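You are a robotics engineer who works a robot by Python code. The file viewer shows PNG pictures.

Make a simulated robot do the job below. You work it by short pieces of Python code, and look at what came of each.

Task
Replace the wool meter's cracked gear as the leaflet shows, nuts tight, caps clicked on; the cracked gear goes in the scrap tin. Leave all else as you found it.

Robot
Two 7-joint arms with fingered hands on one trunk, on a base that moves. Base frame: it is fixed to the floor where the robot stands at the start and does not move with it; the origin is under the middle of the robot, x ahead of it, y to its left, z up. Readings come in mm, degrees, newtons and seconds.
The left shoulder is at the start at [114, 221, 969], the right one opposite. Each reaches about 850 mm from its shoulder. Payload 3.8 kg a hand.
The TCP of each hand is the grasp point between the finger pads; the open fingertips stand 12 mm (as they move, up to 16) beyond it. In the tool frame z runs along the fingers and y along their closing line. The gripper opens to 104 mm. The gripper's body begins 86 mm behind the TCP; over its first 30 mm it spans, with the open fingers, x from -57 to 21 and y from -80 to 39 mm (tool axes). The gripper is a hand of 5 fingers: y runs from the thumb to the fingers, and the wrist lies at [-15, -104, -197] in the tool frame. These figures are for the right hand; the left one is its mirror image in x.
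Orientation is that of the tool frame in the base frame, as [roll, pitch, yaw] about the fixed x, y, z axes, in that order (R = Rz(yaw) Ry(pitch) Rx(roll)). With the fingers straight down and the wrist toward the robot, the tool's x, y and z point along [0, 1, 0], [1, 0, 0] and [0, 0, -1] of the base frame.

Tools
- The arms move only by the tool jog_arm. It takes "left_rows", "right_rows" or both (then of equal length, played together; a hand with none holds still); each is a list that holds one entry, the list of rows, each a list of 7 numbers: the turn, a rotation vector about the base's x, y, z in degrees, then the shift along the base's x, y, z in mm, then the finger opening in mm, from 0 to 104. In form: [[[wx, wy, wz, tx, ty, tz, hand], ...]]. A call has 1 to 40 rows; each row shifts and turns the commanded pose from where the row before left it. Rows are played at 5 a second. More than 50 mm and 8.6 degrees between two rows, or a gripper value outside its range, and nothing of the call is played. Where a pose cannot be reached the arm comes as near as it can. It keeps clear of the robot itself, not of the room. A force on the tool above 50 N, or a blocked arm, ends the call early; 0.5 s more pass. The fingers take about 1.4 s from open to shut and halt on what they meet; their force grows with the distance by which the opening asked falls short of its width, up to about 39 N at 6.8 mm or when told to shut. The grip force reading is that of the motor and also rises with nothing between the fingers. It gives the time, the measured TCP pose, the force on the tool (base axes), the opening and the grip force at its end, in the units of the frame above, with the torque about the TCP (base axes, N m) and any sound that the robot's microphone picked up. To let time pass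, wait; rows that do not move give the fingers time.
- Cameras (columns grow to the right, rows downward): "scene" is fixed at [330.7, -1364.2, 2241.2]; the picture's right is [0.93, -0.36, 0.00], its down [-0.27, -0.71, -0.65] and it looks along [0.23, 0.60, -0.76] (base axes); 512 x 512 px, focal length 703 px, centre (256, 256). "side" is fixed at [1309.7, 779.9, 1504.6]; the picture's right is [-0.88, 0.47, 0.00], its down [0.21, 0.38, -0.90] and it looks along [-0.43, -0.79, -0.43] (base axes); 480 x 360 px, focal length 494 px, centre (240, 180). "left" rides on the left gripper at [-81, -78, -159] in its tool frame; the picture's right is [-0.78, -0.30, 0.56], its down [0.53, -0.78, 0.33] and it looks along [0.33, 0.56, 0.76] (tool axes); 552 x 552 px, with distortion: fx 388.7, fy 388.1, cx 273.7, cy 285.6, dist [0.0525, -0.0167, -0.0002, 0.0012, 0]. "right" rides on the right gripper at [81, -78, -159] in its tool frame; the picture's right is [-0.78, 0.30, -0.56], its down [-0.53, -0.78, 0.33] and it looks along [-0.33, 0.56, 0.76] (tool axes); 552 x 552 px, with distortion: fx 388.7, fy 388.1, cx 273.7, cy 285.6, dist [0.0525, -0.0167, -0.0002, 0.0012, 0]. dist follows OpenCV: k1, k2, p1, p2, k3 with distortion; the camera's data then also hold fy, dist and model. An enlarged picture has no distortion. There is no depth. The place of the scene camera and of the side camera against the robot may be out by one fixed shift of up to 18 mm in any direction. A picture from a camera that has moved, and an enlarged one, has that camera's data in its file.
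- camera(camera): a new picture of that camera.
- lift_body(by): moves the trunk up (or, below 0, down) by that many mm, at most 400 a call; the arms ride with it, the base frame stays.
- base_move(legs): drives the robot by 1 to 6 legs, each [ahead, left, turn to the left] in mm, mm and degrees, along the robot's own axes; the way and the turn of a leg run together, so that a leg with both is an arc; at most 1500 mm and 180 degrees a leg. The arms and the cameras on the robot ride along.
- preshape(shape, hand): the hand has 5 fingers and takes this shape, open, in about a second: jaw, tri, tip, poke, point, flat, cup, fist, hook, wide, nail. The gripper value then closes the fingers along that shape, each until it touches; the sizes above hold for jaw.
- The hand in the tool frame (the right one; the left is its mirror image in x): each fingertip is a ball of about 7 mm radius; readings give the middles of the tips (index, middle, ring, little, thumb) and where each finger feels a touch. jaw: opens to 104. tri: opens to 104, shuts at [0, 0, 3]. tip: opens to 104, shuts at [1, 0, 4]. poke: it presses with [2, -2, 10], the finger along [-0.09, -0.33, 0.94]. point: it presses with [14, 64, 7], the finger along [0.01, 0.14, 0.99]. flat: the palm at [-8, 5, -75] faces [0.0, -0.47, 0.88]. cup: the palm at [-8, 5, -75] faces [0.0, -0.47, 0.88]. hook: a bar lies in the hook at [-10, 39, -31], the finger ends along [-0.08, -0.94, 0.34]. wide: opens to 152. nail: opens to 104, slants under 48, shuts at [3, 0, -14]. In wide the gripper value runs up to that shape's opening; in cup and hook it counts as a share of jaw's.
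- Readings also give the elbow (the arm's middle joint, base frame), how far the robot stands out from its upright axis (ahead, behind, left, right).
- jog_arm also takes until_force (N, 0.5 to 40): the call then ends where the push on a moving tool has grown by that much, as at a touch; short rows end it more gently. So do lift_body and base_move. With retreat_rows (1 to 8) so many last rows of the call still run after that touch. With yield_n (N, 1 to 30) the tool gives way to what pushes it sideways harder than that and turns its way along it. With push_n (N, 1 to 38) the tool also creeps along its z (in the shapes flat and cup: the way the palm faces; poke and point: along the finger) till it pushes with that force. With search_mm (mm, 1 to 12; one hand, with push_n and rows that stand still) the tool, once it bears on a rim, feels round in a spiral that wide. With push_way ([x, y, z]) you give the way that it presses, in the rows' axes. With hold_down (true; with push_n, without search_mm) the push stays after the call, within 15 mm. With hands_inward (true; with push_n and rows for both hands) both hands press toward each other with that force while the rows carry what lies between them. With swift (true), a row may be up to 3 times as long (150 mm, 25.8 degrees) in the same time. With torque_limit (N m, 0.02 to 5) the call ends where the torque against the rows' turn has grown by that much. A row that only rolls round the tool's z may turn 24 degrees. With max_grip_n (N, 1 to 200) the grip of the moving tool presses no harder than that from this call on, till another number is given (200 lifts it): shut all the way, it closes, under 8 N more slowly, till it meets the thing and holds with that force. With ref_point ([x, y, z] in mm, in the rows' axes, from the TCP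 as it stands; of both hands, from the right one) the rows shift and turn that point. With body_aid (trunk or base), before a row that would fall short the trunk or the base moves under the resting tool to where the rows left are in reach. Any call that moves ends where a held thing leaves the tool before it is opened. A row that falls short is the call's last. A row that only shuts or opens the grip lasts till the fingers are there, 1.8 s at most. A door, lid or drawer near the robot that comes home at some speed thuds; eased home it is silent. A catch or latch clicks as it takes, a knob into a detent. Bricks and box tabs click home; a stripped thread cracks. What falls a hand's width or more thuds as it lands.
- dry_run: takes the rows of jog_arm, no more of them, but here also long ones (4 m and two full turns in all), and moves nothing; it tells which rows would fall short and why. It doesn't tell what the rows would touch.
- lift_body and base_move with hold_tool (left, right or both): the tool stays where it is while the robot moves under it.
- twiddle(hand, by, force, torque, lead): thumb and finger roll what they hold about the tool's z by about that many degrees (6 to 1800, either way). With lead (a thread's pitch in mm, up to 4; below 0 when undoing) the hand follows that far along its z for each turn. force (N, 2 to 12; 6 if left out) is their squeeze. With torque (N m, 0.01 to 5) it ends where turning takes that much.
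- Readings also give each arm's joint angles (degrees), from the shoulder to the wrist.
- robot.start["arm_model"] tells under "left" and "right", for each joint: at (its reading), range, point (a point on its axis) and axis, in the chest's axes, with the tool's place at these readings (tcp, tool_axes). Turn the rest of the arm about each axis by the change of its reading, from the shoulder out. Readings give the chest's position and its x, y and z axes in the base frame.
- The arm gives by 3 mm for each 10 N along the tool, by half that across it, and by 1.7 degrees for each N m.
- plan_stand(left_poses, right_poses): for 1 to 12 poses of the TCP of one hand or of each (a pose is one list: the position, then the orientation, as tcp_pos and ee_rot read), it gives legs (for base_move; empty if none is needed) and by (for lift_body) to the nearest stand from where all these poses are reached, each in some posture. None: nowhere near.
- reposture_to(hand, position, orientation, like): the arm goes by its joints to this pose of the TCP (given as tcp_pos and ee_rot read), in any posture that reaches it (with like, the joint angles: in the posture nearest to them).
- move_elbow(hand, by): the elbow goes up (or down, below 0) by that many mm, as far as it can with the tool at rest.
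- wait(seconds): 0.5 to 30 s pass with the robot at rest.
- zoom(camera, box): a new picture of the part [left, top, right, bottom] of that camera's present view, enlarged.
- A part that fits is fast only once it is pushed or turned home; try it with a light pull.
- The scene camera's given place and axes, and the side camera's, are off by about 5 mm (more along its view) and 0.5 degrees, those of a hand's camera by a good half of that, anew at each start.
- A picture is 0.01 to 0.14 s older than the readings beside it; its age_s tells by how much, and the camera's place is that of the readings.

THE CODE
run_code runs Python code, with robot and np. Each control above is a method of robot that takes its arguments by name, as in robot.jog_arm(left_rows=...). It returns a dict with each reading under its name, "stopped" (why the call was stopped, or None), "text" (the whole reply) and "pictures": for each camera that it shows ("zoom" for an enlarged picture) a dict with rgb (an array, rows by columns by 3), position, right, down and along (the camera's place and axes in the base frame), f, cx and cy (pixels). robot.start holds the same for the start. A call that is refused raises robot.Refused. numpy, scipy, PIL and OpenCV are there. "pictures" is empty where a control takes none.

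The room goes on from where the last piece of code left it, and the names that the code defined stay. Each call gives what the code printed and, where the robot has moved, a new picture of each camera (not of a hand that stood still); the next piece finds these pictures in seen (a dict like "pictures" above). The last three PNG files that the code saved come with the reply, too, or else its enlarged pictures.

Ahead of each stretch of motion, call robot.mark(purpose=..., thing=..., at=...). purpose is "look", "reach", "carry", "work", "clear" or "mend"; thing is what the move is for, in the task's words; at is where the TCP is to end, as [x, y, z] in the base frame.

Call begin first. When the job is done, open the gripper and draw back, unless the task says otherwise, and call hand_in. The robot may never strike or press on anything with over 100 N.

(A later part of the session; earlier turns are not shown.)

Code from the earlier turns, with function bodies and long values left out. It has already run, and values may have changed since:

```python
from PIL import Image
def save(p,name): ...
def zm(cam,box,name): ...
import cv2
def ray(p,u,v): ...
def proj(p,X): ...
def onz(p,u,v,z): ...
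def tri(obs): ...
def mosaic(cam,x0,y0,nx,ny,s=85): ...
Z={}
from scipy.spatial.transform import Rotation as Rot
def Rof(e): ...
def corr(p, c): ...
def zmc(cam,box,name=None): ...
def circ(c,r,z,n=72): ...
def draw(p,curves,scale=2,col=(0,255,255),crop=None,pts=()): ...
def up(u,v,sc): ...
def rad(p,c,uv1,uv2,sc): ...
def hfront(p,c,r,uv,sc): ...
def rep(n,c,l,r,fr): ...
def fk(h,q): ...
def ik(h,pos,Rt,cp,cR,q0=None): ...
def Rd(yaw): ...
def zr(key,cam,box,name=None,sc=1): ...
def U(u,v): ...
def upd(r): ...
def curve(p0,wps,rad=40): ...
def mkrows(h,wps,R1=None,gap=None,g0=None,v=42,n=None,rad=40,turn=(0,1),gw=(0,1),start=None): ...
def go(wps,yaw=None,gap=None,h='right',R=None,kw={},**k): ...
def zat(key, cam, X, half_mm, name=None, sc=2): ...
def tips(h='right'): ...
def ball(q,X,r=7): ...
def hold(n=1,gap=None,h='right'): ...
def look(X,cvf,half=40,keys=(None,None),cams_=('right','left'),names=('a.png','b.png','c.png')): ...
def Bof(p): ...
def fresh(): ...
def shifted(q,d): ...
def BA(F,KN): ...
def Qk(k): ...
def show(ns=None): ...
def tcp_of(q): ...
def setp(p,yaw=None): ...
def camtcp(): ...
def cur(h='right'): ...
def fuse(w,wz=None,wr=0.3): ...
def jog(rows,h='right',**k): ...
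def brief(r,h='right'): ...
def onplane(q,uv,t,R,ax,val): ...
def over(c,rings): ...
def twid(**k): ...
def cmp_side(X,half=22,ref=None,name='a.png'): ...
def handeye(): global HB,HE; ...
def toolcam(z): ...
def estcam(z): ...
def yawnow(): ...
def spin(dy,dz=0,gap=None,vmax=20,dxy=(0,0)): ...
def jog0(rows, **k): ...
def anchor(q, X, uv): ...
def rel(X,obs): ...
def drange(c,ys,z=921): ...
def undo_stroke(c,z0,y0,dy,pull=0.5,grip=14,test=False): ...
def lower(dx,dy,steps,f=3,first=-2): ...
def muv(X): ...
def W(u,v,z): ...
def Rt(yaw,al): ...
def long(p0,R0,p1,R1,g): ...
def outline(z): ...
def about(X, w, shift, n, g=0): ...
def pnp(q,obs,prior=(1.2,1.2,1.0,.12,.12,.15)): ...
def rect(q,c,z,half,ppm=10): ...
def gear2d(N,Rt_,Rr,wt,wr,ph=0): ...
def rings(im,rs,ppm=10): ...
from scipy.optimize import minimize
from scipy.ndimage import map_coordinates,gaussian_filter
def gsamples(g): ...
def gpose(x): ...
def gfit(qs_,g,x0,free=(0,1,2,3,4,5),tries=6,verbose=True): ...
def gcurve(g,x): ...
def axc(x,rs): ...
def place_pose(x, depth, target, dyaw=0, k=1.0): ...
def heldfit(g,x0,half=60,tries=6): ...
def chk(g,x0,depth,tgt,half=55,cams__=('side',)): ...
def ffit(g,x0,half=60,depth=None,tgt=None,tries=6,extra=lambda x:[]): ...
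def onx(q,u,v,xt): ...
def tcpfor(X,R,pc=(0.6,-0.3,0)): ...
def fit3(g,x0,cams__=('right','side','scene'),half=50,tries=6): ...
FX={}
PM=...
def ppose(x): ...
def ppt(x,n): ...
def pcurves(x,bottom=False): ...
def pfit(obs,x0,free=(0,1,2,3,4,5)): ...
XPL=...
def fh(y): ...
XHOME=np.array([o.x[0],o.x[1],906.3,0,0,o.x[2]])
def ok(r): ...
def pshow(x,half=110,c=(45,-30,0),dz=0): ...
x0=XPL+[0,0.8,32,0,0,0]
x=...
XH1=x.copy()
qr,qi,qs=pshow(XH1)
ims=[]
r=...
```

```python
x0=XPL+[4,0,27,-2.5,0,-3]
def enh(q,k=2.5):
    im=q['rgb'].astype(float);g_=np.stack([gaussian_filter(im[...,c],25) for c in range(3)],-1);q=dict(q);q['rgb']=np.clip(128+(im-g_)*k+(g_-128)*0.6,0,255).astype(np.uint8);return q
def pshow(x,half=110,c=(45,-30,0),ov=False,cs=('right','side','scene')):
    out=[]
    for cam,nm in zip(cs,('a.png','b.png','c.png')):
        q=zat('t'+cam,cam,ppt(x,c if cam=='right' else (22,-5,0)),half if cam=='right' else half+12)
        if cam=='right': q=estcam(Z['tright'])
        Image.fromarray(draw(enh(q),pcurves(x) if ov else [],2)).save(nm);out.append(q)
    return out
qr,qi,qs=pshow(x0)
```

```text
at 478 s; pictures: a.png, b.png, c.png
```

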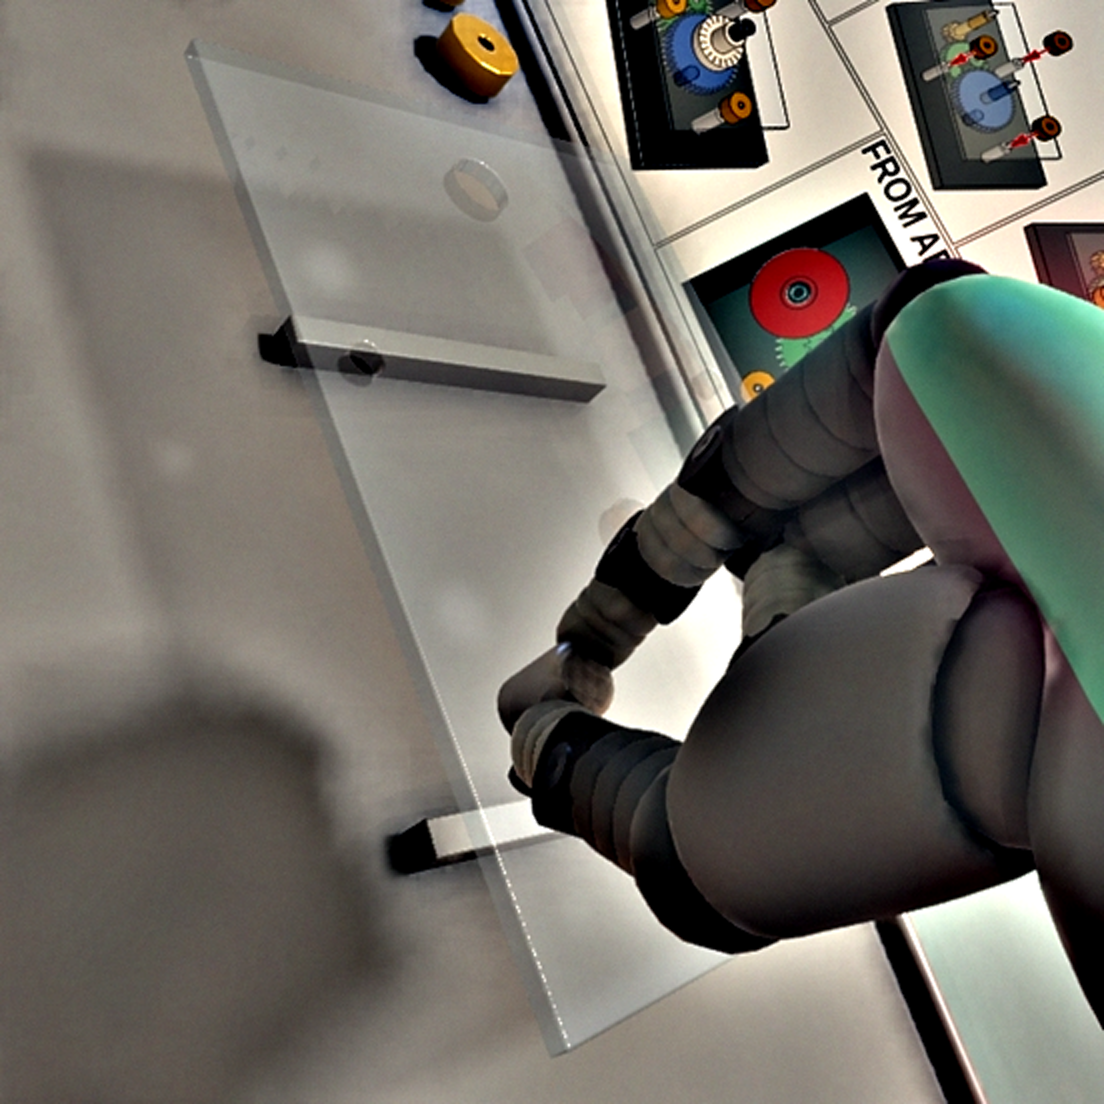

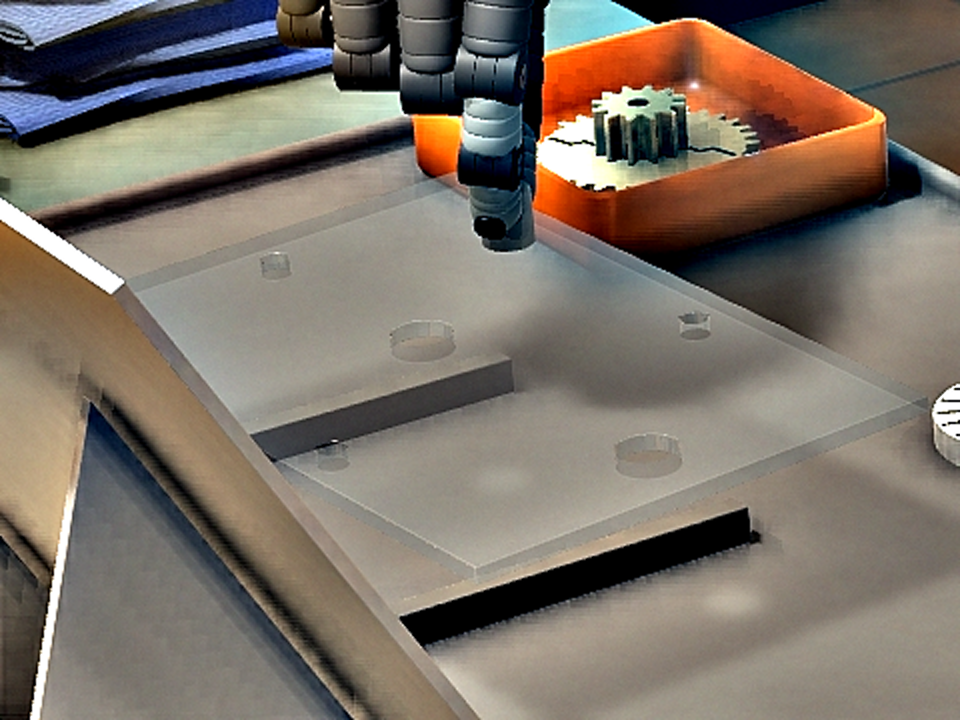

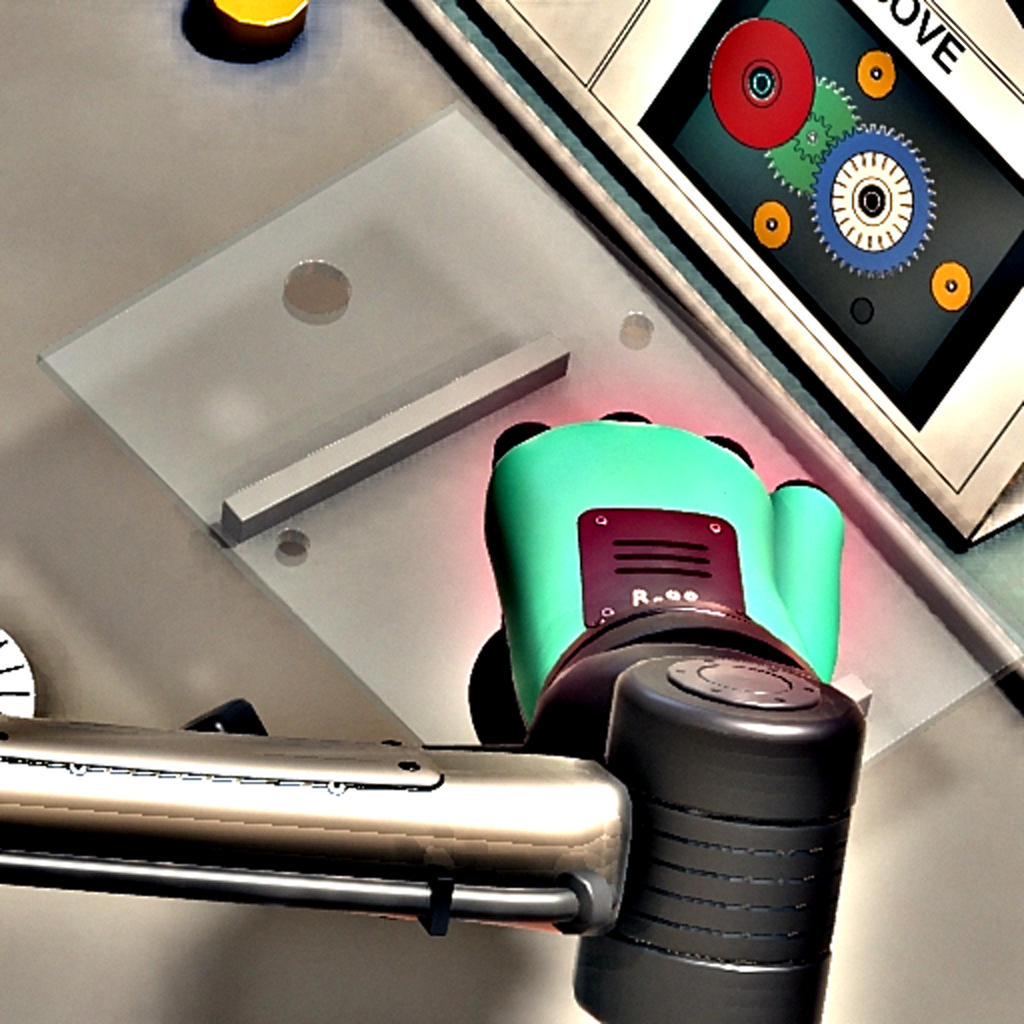

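```python
x=pfit([(qs,{'R':(316,287),'B':(636,325),'A':(292,542),'c1':(38,356),'c2':(457,102)}),
 (qi,{'R':(648,447),'A':(694,319),'D':(422,333),'C':(275,258),'B':(331,447),'c2':(475,568),'c1':(926,399)})],x0)
print(ppt(x,'K'),ppt(x,(75,-50,0)),cur()[0])
xr=pfit([(qr,{'R':(479,184),'A':(366,357),'c1':(194,39),'c4':(568,1048)})],x,free=(0,1,2,5));print(ppt(xr,(75,-50,0)))
for q,n in((qr,'a.png'),(qi,'b.png')): Image.fromarray(draw(enh(q),pcurves(x if q is qi else xr,True),2)).save(n)
XH2=x.copy()
```

```text
plate [ 903.43 -507.25  912.07   -0.49    0.24  -74.79] rms 0.19 max 0.48
[ 874.92 -592.6   928.92] [ 874.86 -592.73  912.93] [ 875.21 -594.81  927.54]
plate [ 902.96 -506.79  911.     -0.49    0.24  -74.68] rms 0.23 max 0.42
[ 874.54 -592.33  911.85]
at 478 s; pictures: a.png, b.png
```

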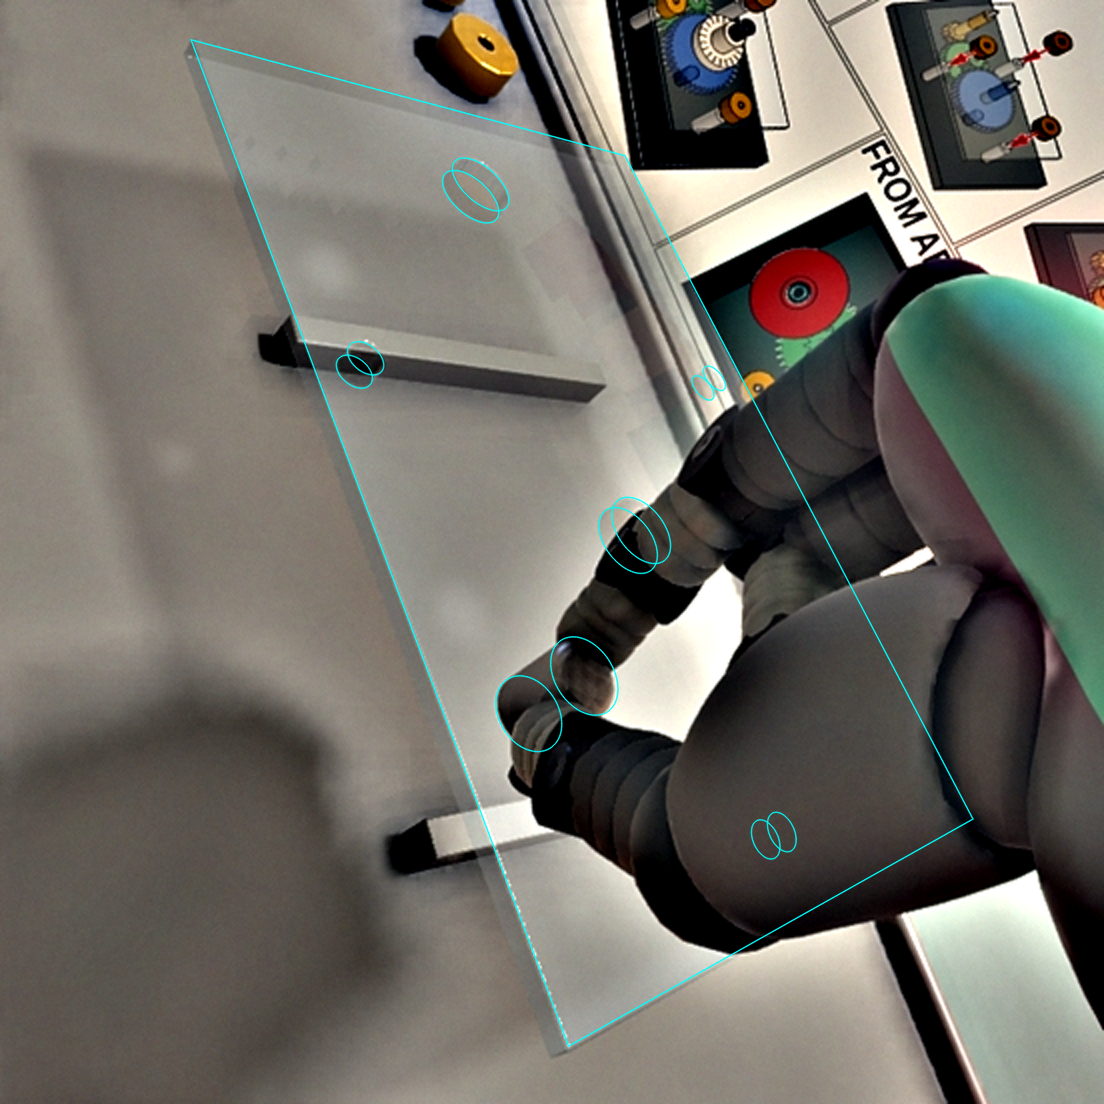

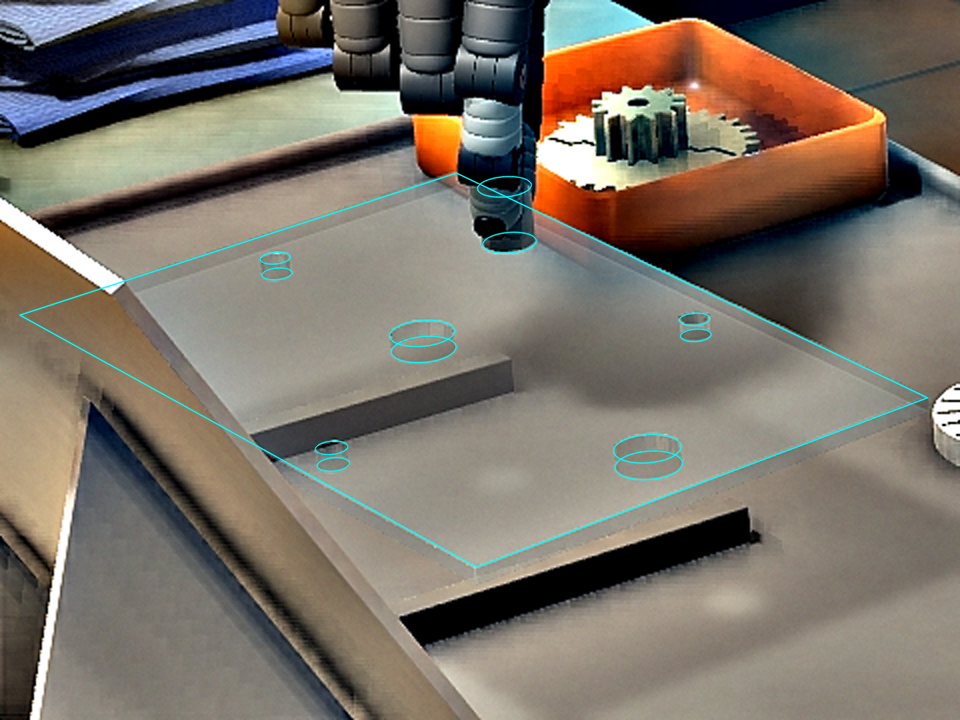

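```python
def smoothrows(wps,R1,gap,n,rad=40,turn=(0,1)):
    p0,R0=cur();out,sl=curve(p0,wps,rad);L=sl[-1];w=Rot.from_matrix(R1@R0.T).as_rotvec(degrees=True)
    s=np.linspace(0,1,n+1);f=10*s**3-15*s**4+6*s**5;f=0.5*f+0.5*(0.5-0.5*np.cos(np.pi*s))
    X=np.stack([np.interp(f*L,sl,out[:,i]) for i in range(3)],1);a=np.clip((f-turn[0])/(turn[1]-turn[0]),0,1)
    return [[*map(float,w*(a[i+1]-a[i])),*map(float,X[i+1]-X[i]),float(gap)] for i in range(n)]
def plate_to(x,xt):
    # TCP pose that takes the plate from pose x to pose xt
    t,R=cur();a,Ra=ppose(x);b,Rb=ppose(xt);dR=Rb@Ra.T;return b+dR@(t-a),dR@R
T,R1=plate_to(XH2,XHOME+[0,0,49,0,0,0]);print(T,Rot.from_matrix(R1).as_euler('xyz',degrees=True))
p,_=cur()
rows=smoothrows([[p[0]-10,p[1]+40,975],[T[0]+12,T[1]-70,985],T],R1,0,30,rad=45,turn=(0.05,0.9))
print(np.abs(np.array(rows)).max(0))
d=robot.dry_run(right_rows=[rows]);print(d['text'][:200])
if d['text'].startswith('every row'):
    r=jog(rows+hold(3,0))
    x0=XHOME+[0,0,49,0,0,0];qr,qi,qs=pshow(x0,ov=True)
```

```text
[ 771.82 -106.91  969.9 ] [165.98   0.01 172.71]
[ 0.04  0.01  1.24  6.24 28.99  9.77  0.  ]
every row is in reach
right fingertips at the last pose, as now bent (base frame): [[773.0, -94.0, 970.0], [779.0, -124.0, 1027.0], [794.0, -130.0, 1032.0], [806.0, -133.0, 1038.0], [770.0, -116.0, 96
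t 484.9 | pos [772.2, -105.8, 969.8] rot [165.8, 0.1, 172.6] F [-0.4, 0.2, -1.2] T [-0.1, -0.01, -0.03] gap 10.5 grip 23.9 tips [[0.5, 10.5, 2.8], [0.5, -11.1, 3.5]]
    right_mean force: [0.14, -0.27, -1.54]
    right_touch: [[1.4, 7.4, 2.0], -, -, -, [-0.3, -7.3, 3.8]]
   est [ 771.82 -107.02  969.9 ] meas [ 771.82 -107.36  969.9 ] rot [165.93   0.04 172.68]
at 485 s; pictures: scene, right, side, a.png, b.png, c.png
```

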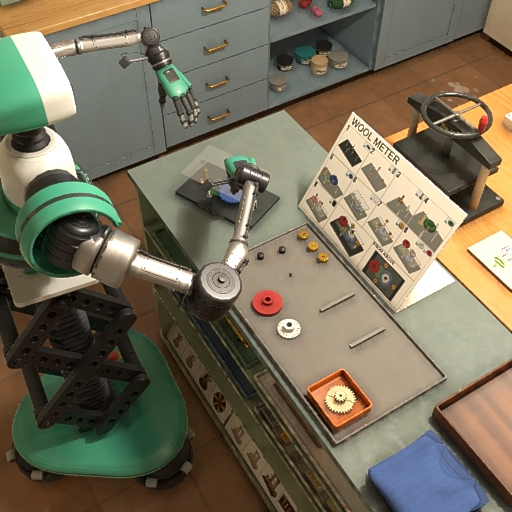

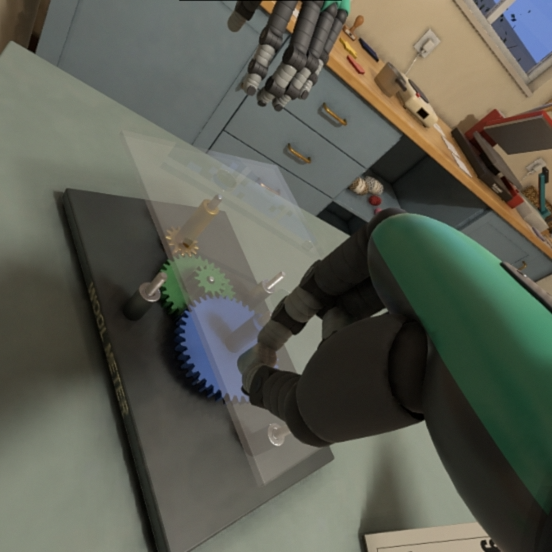

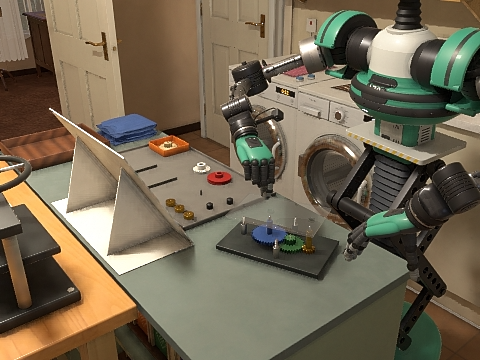

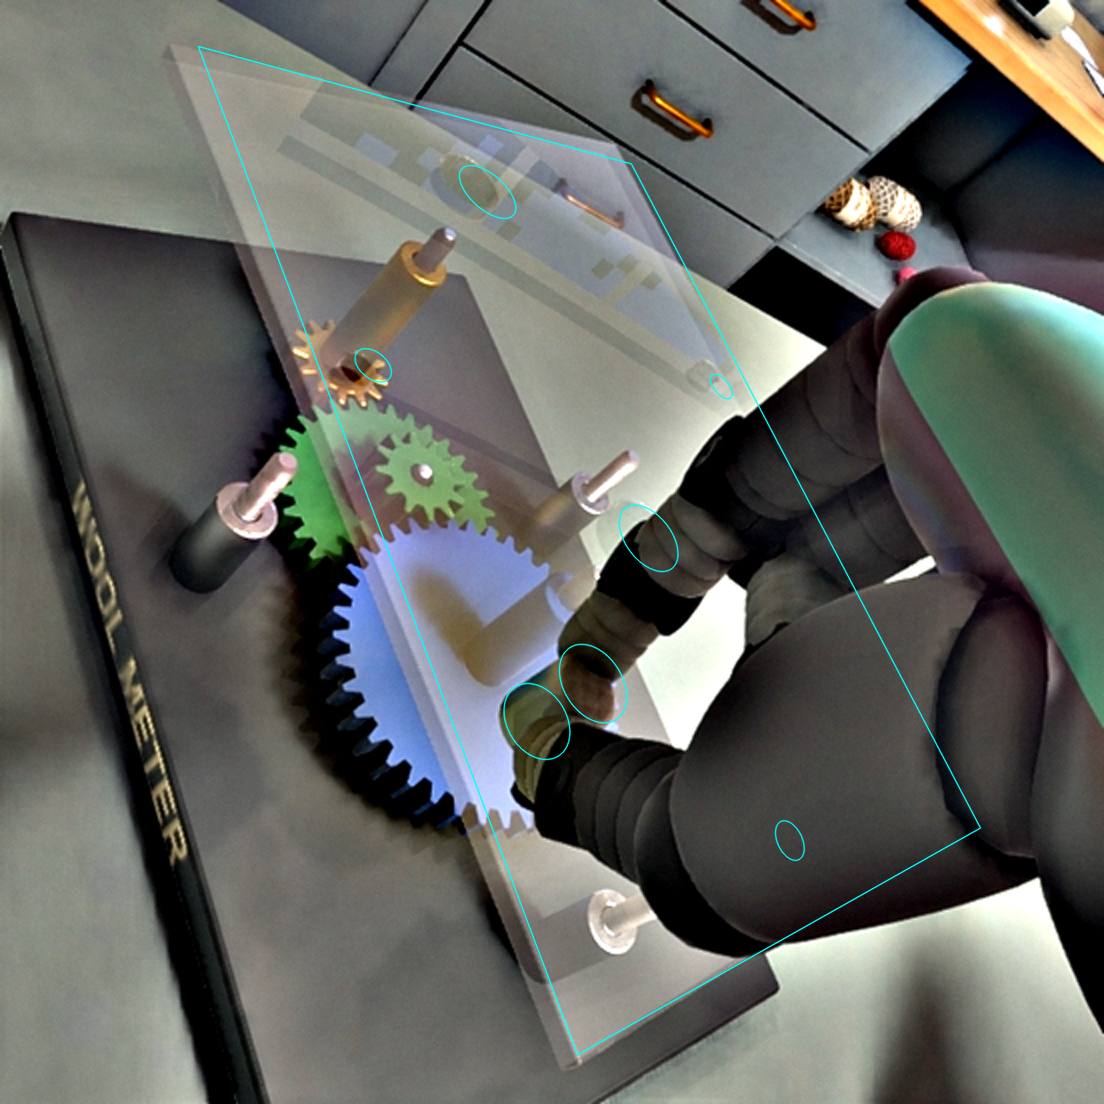

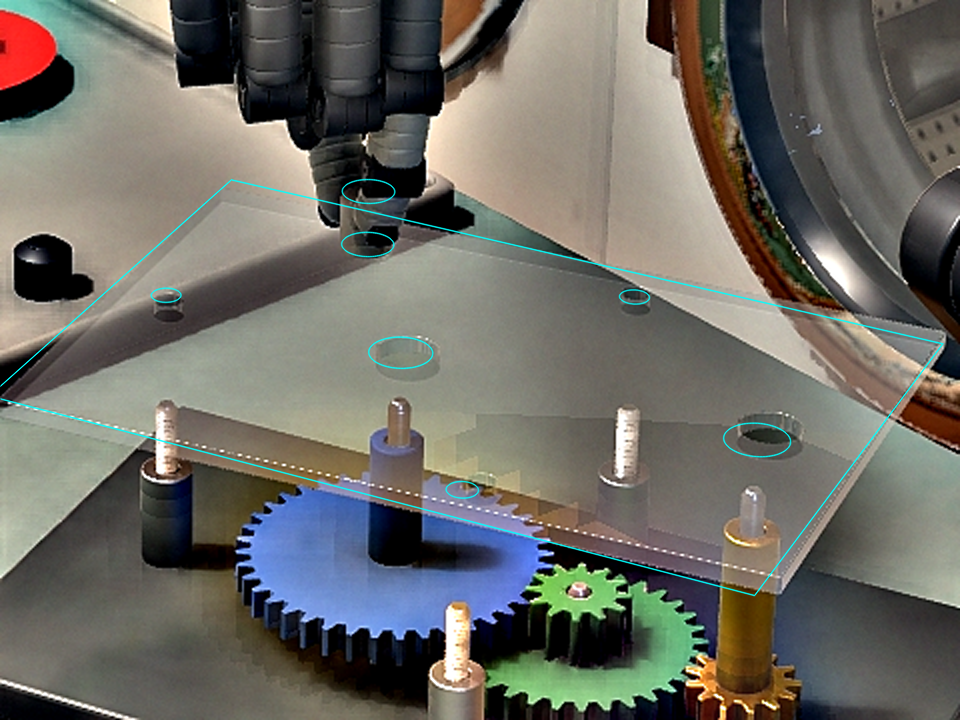

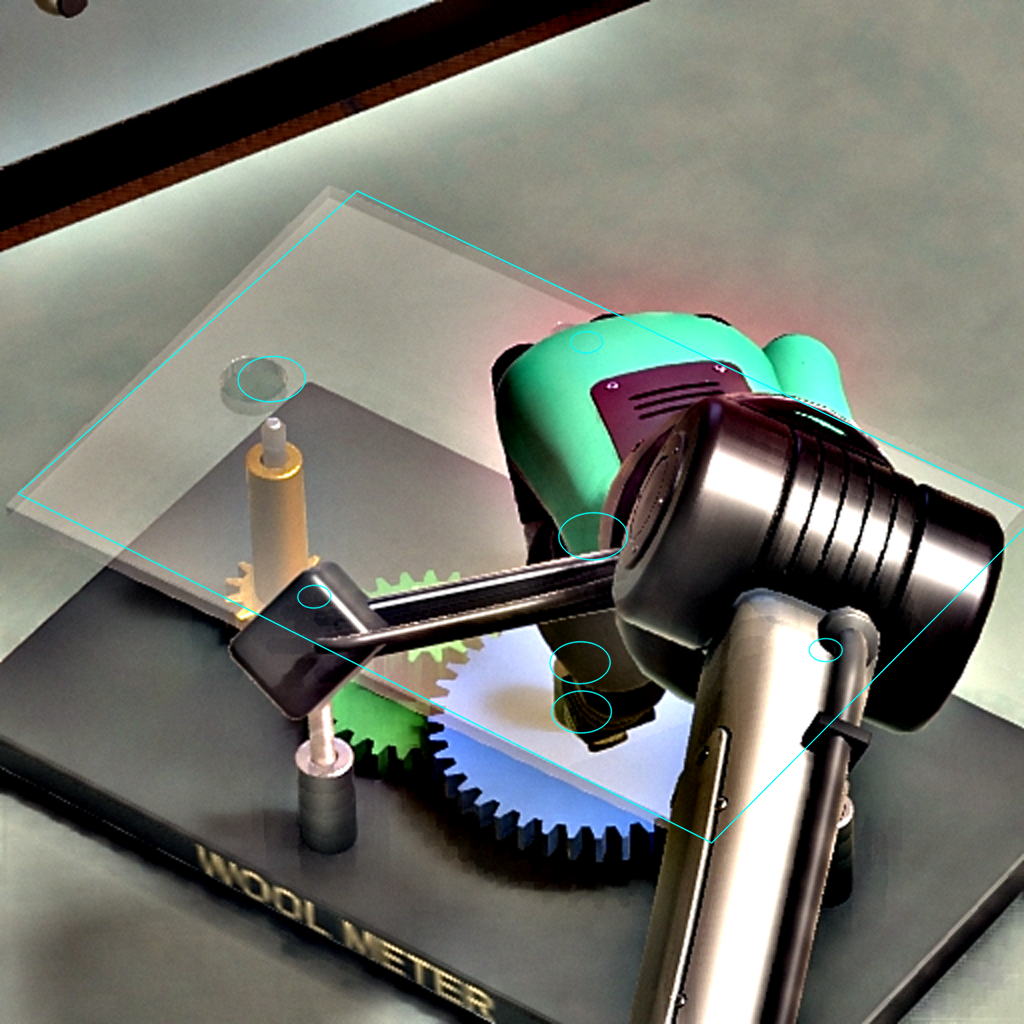

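```python
def psamples():
    A=[];Tn=[];Wt=[]
    for z in(0,-4.4):
        for n in 'RDABC':
            r_=8.2 if n in 'RD' else 3.9;k=28 if n in 'RD' else 14
            for a in np.arange(k)*2*np.pi/k: A.append([PM[n][0]+r_*np.cos(a),PM[n][1]+r_*np.sin(a),z]);Tn.append([-np.sin(a),np.cos(a),0]);Wt.append(1)
        cs=[np.array(PM[n],float) for n in('c1','c2','c3','c4','c1')]
        for a,b in zip(cs,cs[1:]):
            L=np.linalg.norm(b-a)
            for s in np.arange(2,L,4): A.append(a+(b-a)*s/L+[0,0,z]);Tn.append((b-a)/L);Wt.append(0.7)
    return np.array(A),np.array(Tn),np.array(Wt)
PA,PT,PW=psamples()
def pauto(qs_,x0,free=(0,1,2,3,4,5),scales=(1.6,0.9)):
    x=np.array(x0,float);free=list(free);sc=np.array([1,1,1,0.6,0.6,0.6])
    for sg in scales:
        Gs=[]
        for q in qs_:
            im=np.log(q['rgb'].astype(float).mean(-1)+15);Gs.append((gaussian_filter(im,sg,order=(0,1))*sg,gaussian_filter(im,sg,order=(1,0))*sg))
        def score(x):
            t,R=ppose(x);tot=0
            for q,(gx,gy) in zip(qs_,Gs):
                a=proj(q,t+PA@R.T);b=proj(q,t+(PA+0.3*PT)@R.T);d=b-a;d/=np.linalg.norm(d,axis=1)[:,None]
                ax=map_coordinates(gx,[a[:,1],a[:,0]],order=1,cval=0);ay=map_coordinates(gy,[a[:,1],a[:,0]],order=1,cval=0)
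                gn=np.abs(-d[:,1]*ax+d[:,0]*ay);gt=np.abs(d[:,0]*ax+d[:,1]*ay)
                tot+=(PW*np.tanh(np.maximum(gn-1.5*gt,0)/0.025)).mean()
            return tot
        def f(y): z=x.copy();z[free]+=y*sc[free];return -score(z)
        for rep in range(2):
            n=len(free);o=minimize(f,np.zeros(n),method='Nelder-Mead',options={'initial_simplex':np.vstack([np.zeros(n),np.eye(n)*0.4*sg]),'xatol':0.01,'fatol':1e-5,'maxfev':900});x[free]+=o.x*sc[free]
    print('auto',x,'score %.3f'%-o.fun);return x
def pres(x):
    for n,m in[('R','pinR'),('D','pinD'),('A','nutA'),('B','nutB'),('C','nutC')]:
        X=ppt(x,(PM[n][0],PM[n][1],-4.4));print(' ',n,np.round(X[:2]-FX[m][:2],2),'bottom z %.1f'%X[2],end=';')
    print(' knob',np.round(ppt(x,(75,-50,0)),2))
x=pfit([(qs,{'R':(254,379),'c2':(331,186),'c1':(8,503)}),(qi,{'R':(769,427),'D':(404,352),'A':(635,296),'C':(167,298),'B':(480,482),'c2':(779,577),'c1':(943,335)})],x0)
xa=pauto([qs,qi],x);pres(x);pres(xa)
ql=zat('tleft','left',ppt(x,(15,0,-10)),125)
for q,n in((ql,'a.png'),(qi,'b.png'),(qs,'c.png')): Image.fromarray(draw(enh(q),pcurves(xa,True) if q is not ql else [],2)).save(n)
```

```text
plate [768.62 -14.1  956.47   1.12  -0.9  -54.06] rms 0.28 max 0.65
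auto [768.05 -14.07 956.26   1.1   -0.37 -54.07] score 0.727
  R [-4.01 -0.58] bottom z 952.4;  D [-0.86  1.61] bottom z 951.8;  A [-0.97 -1.06] bottom z 950.7;  B [-3.25  2.9 ] bottom z 953.4;  C [1.34 3.12] bottom z 951.3; knob [ 772.17 -104.15  954.76]
  R [-4.61 -0.55] bottom z 952.5;  D [-1.47  1.64] bottom z 951.4;  A [-1.59 -1.03] bottom z 951.0;  B [-3.84  2.92] bottom z 952.8;  C [0.72 3.14] bottom z 950.6; knob [ 771.58 -104.13  954.55]
at 485 s; pictures: a.png, b.png, c.png
```

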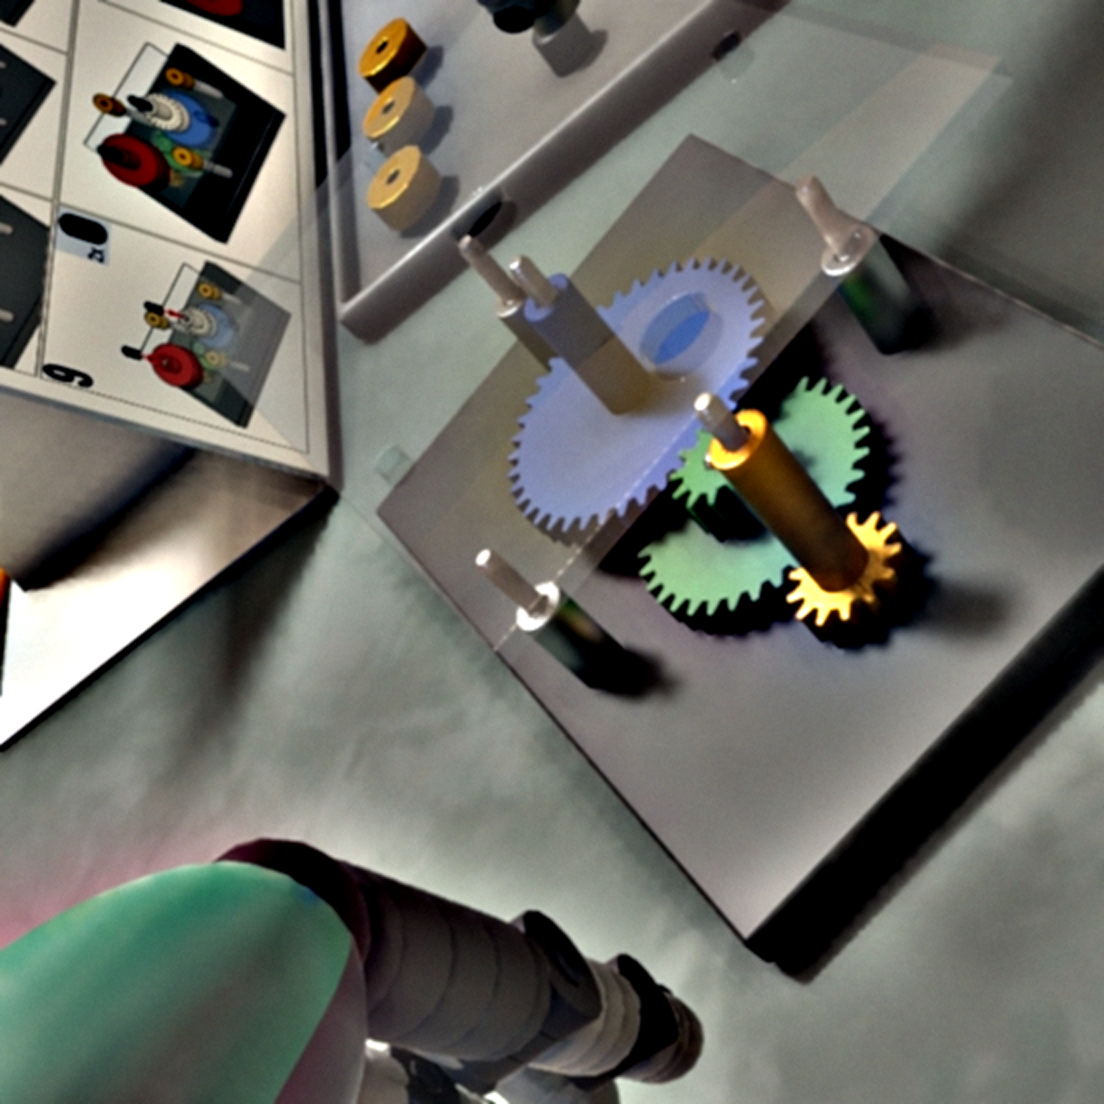

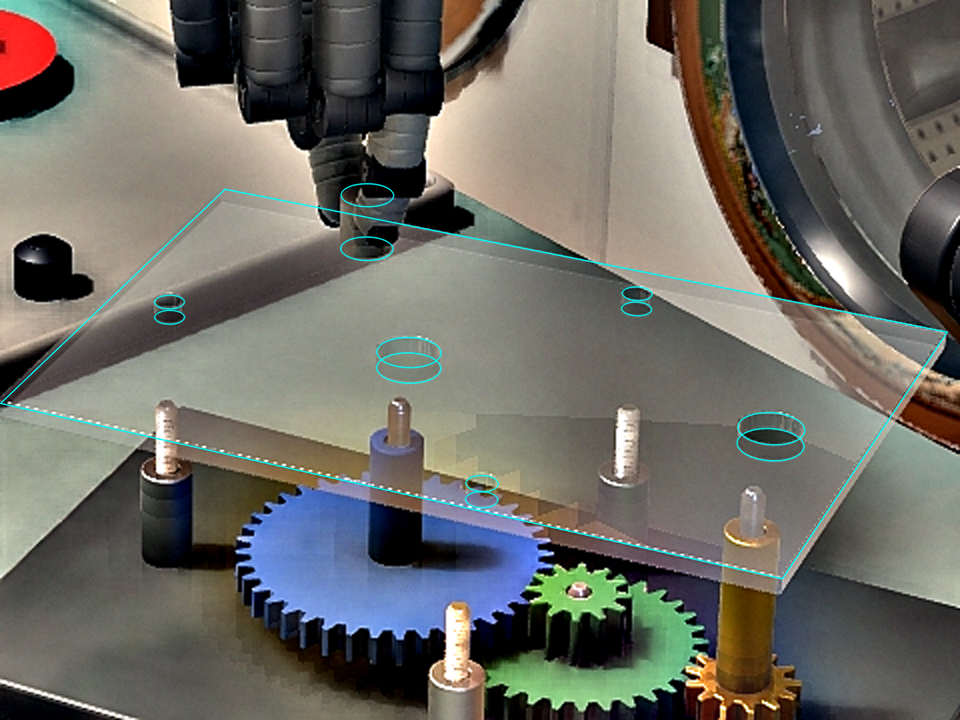

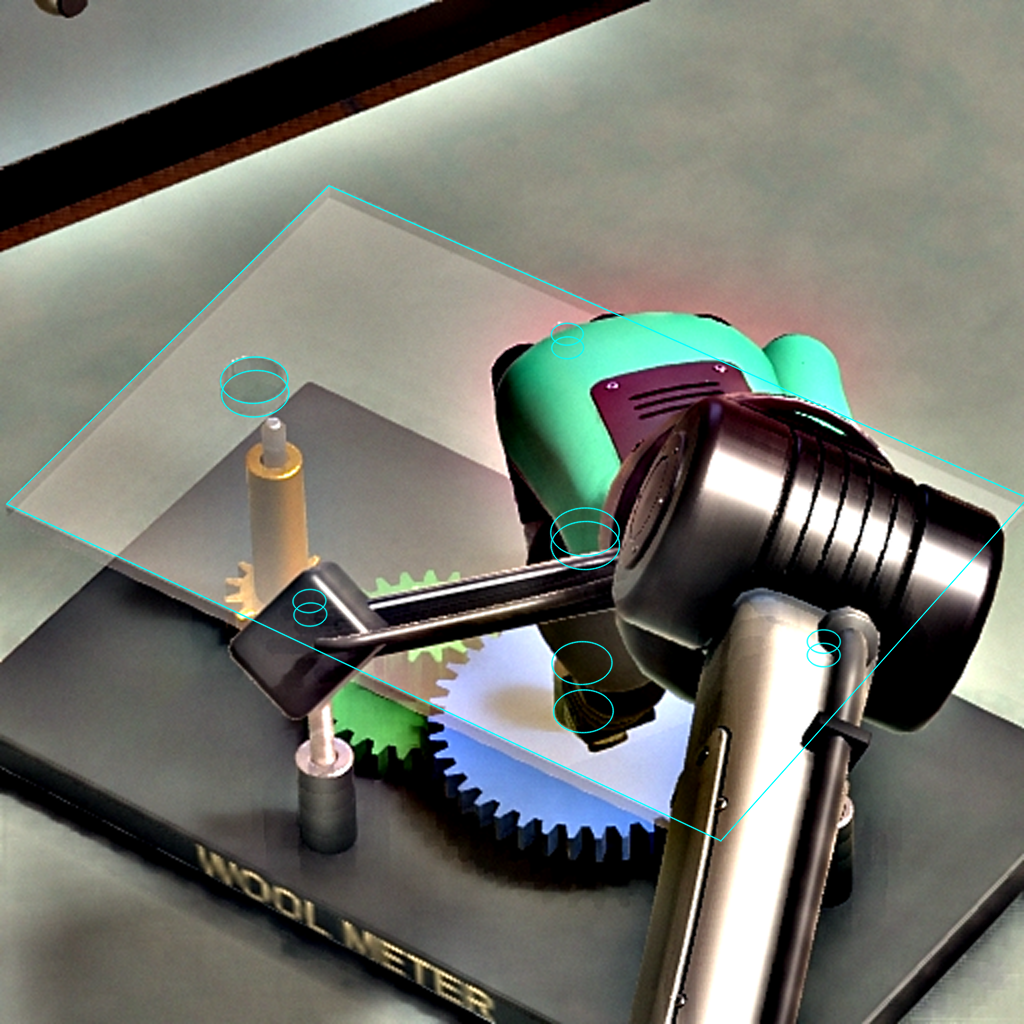

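```python
xm=(x+xa)/2;XT=XHOME+[0,0,30.3,0,0,0]
T,R1=plate_to(xm,XT);print(T-cur()[0])
p,_=cur()
rows=smoothrows([[T[0],T[1],p[2]-7],T],R1,0,9,rad=3,turn=(0,0.45))
r=jog(rows+hold(2,0))
def pm(x0,half=100):
    qi=zat('tside','side',ppt(x0,(22,-5,0)),half+12);qs=zat('tscene','scene',ppt(x0,(5,0,0)),half+12)
    best=None
    for dy in(0,-1.2,1.2):
        k=ppt(x0,(75,-50,0));xx=x0.copy();xx[5]+=dy;xx[:3]+=k-ppt(xx,(75,-50,0))
        import io,contextlib
        b=io.StringIO()
        with contextlib.redirect_stdout(b): xx=pauto([qs,qi],xx,scales=(2.2,1.4,0.9))
        s=float(b.getvalue().split('score')[1]);print(b.getvalue().strip())
        if best is None or s>best[0]: best=(s,xx)
    x=best[1];pres(x)
    for q,n in((qi,'b.png'),(qs,'c.png')): Image.fromarray(draw(enh(q),pcurves(x,True),2)).save(n)
    return x,qs,qi
x,qs,qi=pm(XT)
ql=zat('tleft','left',ppt(x,(-10,0,-5)),70,'a.png')
```

```text
[ -0.97  -0.48 -18.  ]
t 487.2 | pos [771.6, -105.9, 952.1] rot [167.2, -0.6, 170.5] F [0.7, -0.6, -2.3] T [-0.1, 0.03, 0.01] gap 10.4 grip 24.4 tips [[0.5, 10.5, 2.8], [0.5, -11.1, 3.5]]
    right_mean force: [0.36, -0.03, -1.64]
    right_touch: [[0.3, 7.3, 2.3], -, -, -, [0.0, -7.4, 4.6]]
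   est [ 770.94 -107.35  951.69] meas [ 771.19 -106.89  951.07] rot [167.14  -0.5  170.44]
auto [769.51 -14.81 935.45  -0.16   0.44 -55.43] score 0.690
auto [769.52 -14.81 935.45  -0.15   0.44 -55.43] score 0.690
auto [769.51 -14.81 935.45  -0.15   0.44 -55.43] score 0.690
  R [-2.14 -0.62] bottom z 931.2;  D [-0.89  0.22] bottom z 931.0;  A [-0.95 -0.81] bottom z 931.5;  B [-1.69  1.03] bottom z 930.6;  C [-0.02  0.79] bottom z 930.8; knob [ 770.9  -104.94  935.68]
at 487 s; pictures: scene, right, side, b.png, c.png, a.png
```

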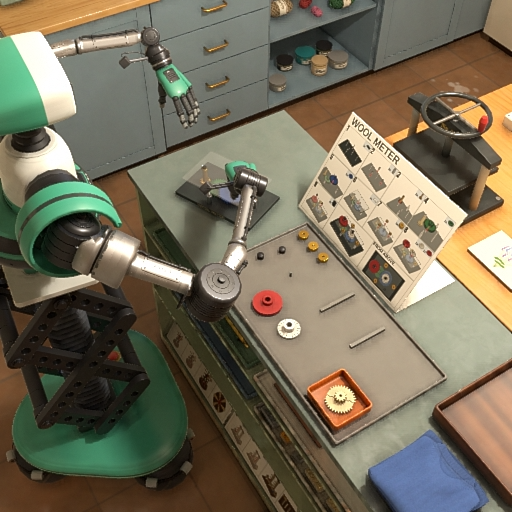

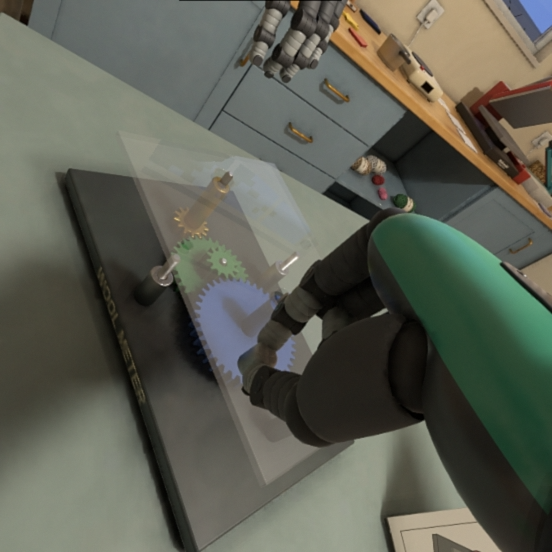

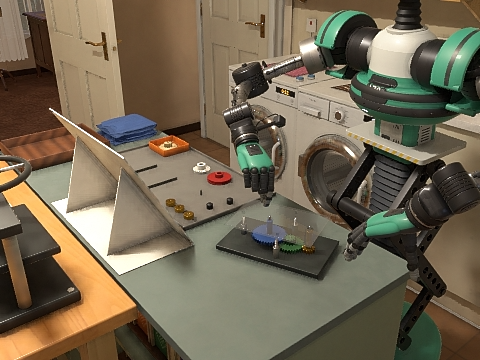

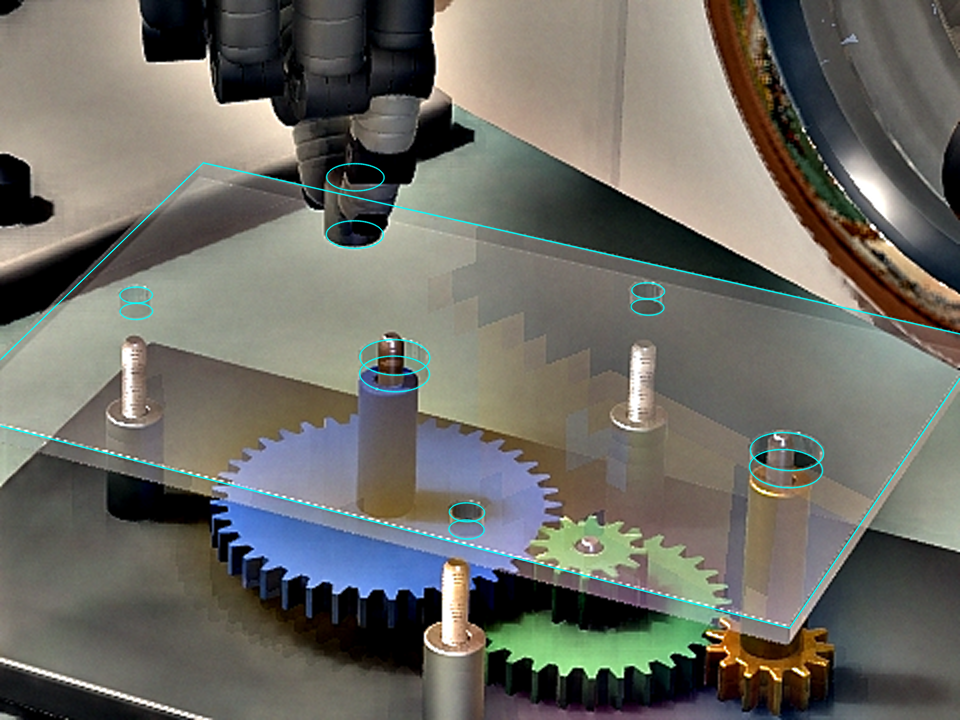

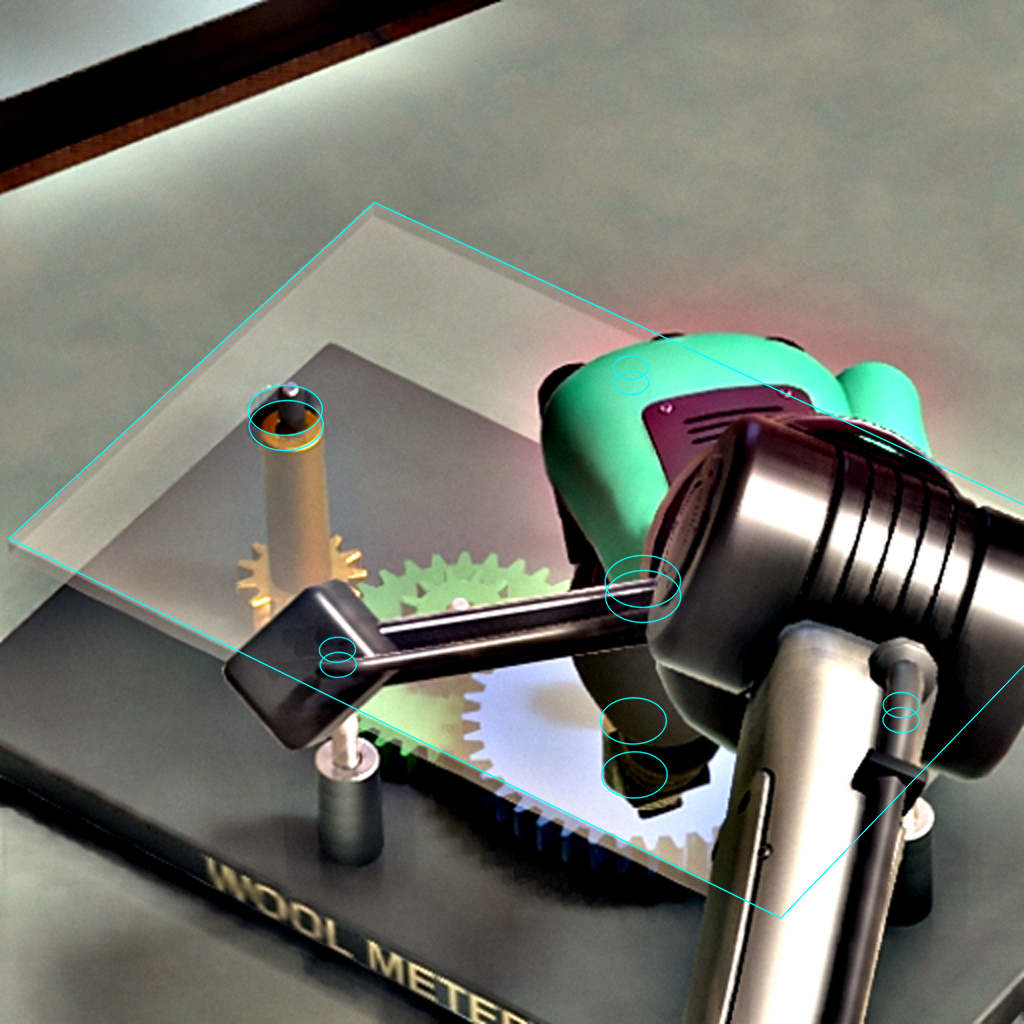

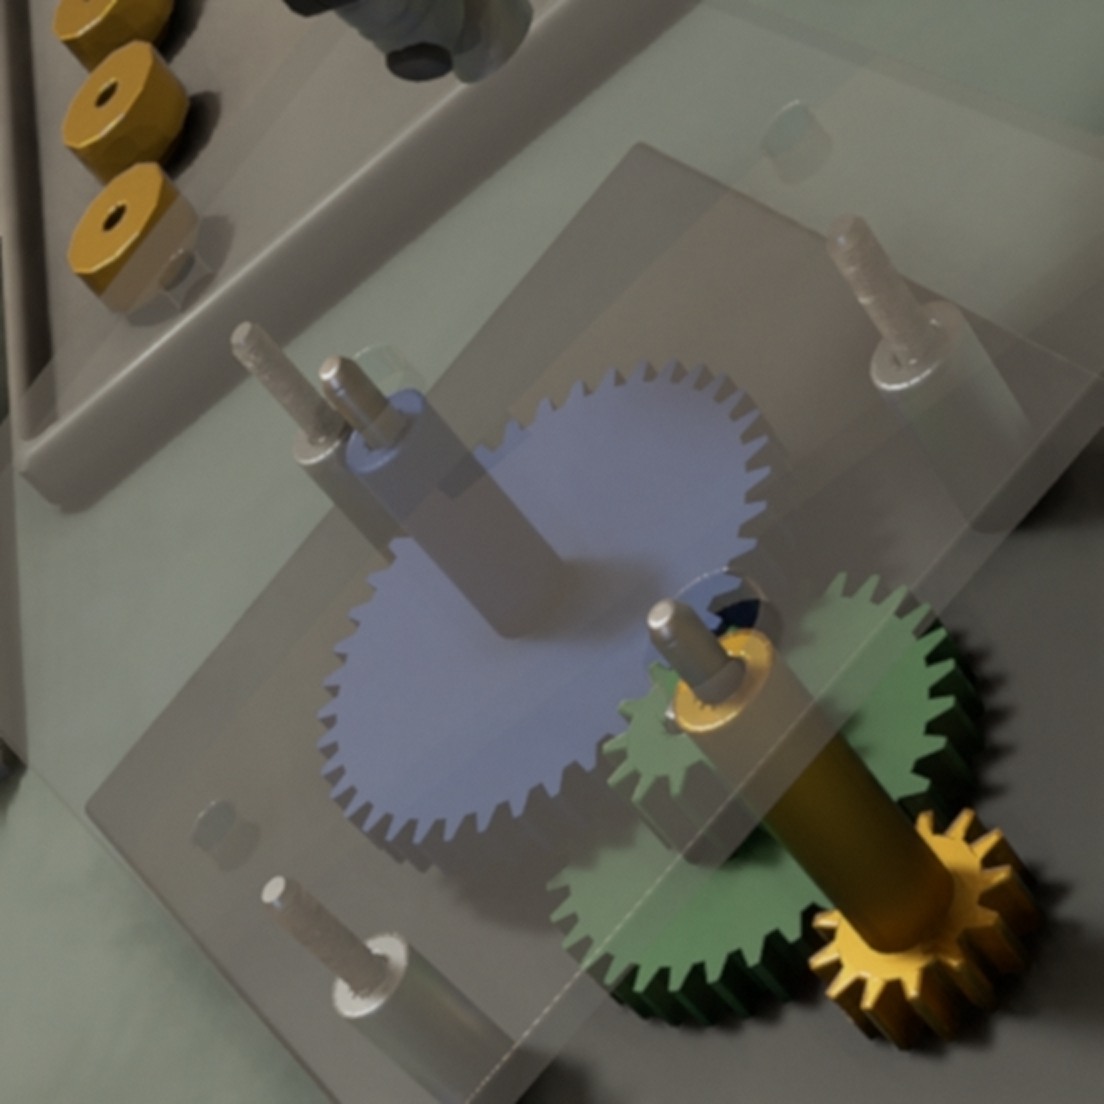

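```python
r=jog([[0,0,-0.4,0.05,0,0,0],[0,0,-0.42,0.05,0,0,0]]+hold(2,0))
x,qs,qi=pm(XHOME+[0,0,29.2,0,0,0])
```

```text
t 488.1 | pos [771.5, -107.8, 951.4] rot [167.3, -0.7, 169.6] F [-0.1, 0.2, -2.3] T [-0.11, 0.04, 0.06] gap 10.4 grip 23.8 tips [[0.5, 10.5, 2.8], [0.5, -11.1, 3.5]]
    right_mean force: [0.06, 0.02, -1.71]
    right_touch: [[1.5, 7.6, 1.4], -, -, -, [0.0, -5.6, 3.8]]
   est [ 770.91 -107.49  951.65] meas [ 770.52 -107.92  951.52] rot [167.19  -0.56 169.61]
auto [769.73 -15.2  936.04  -0.22   0.47 -56.05] score 0.674
auto [769.76 -15.13 936.07  -0.24   0.44 -56.04] score 0.673
auto [769.73 -15.19 936.03  -0.22   0.47 -56.06] score 0.674
  R [-1.43 -0.68] bottom z 931.7;  D [-1.05 -0.43] bottom z 931.6;  A [-1.06 -0.71] bottom z 932.1;  B [-1.14  0.14] bottom z 931.1;  C [-0.79 -0.28] bottom z 931.5; knob [ 770.14 -105.33  936.38]
at 488 s; pictures: scene, side, b.png, c.png
```

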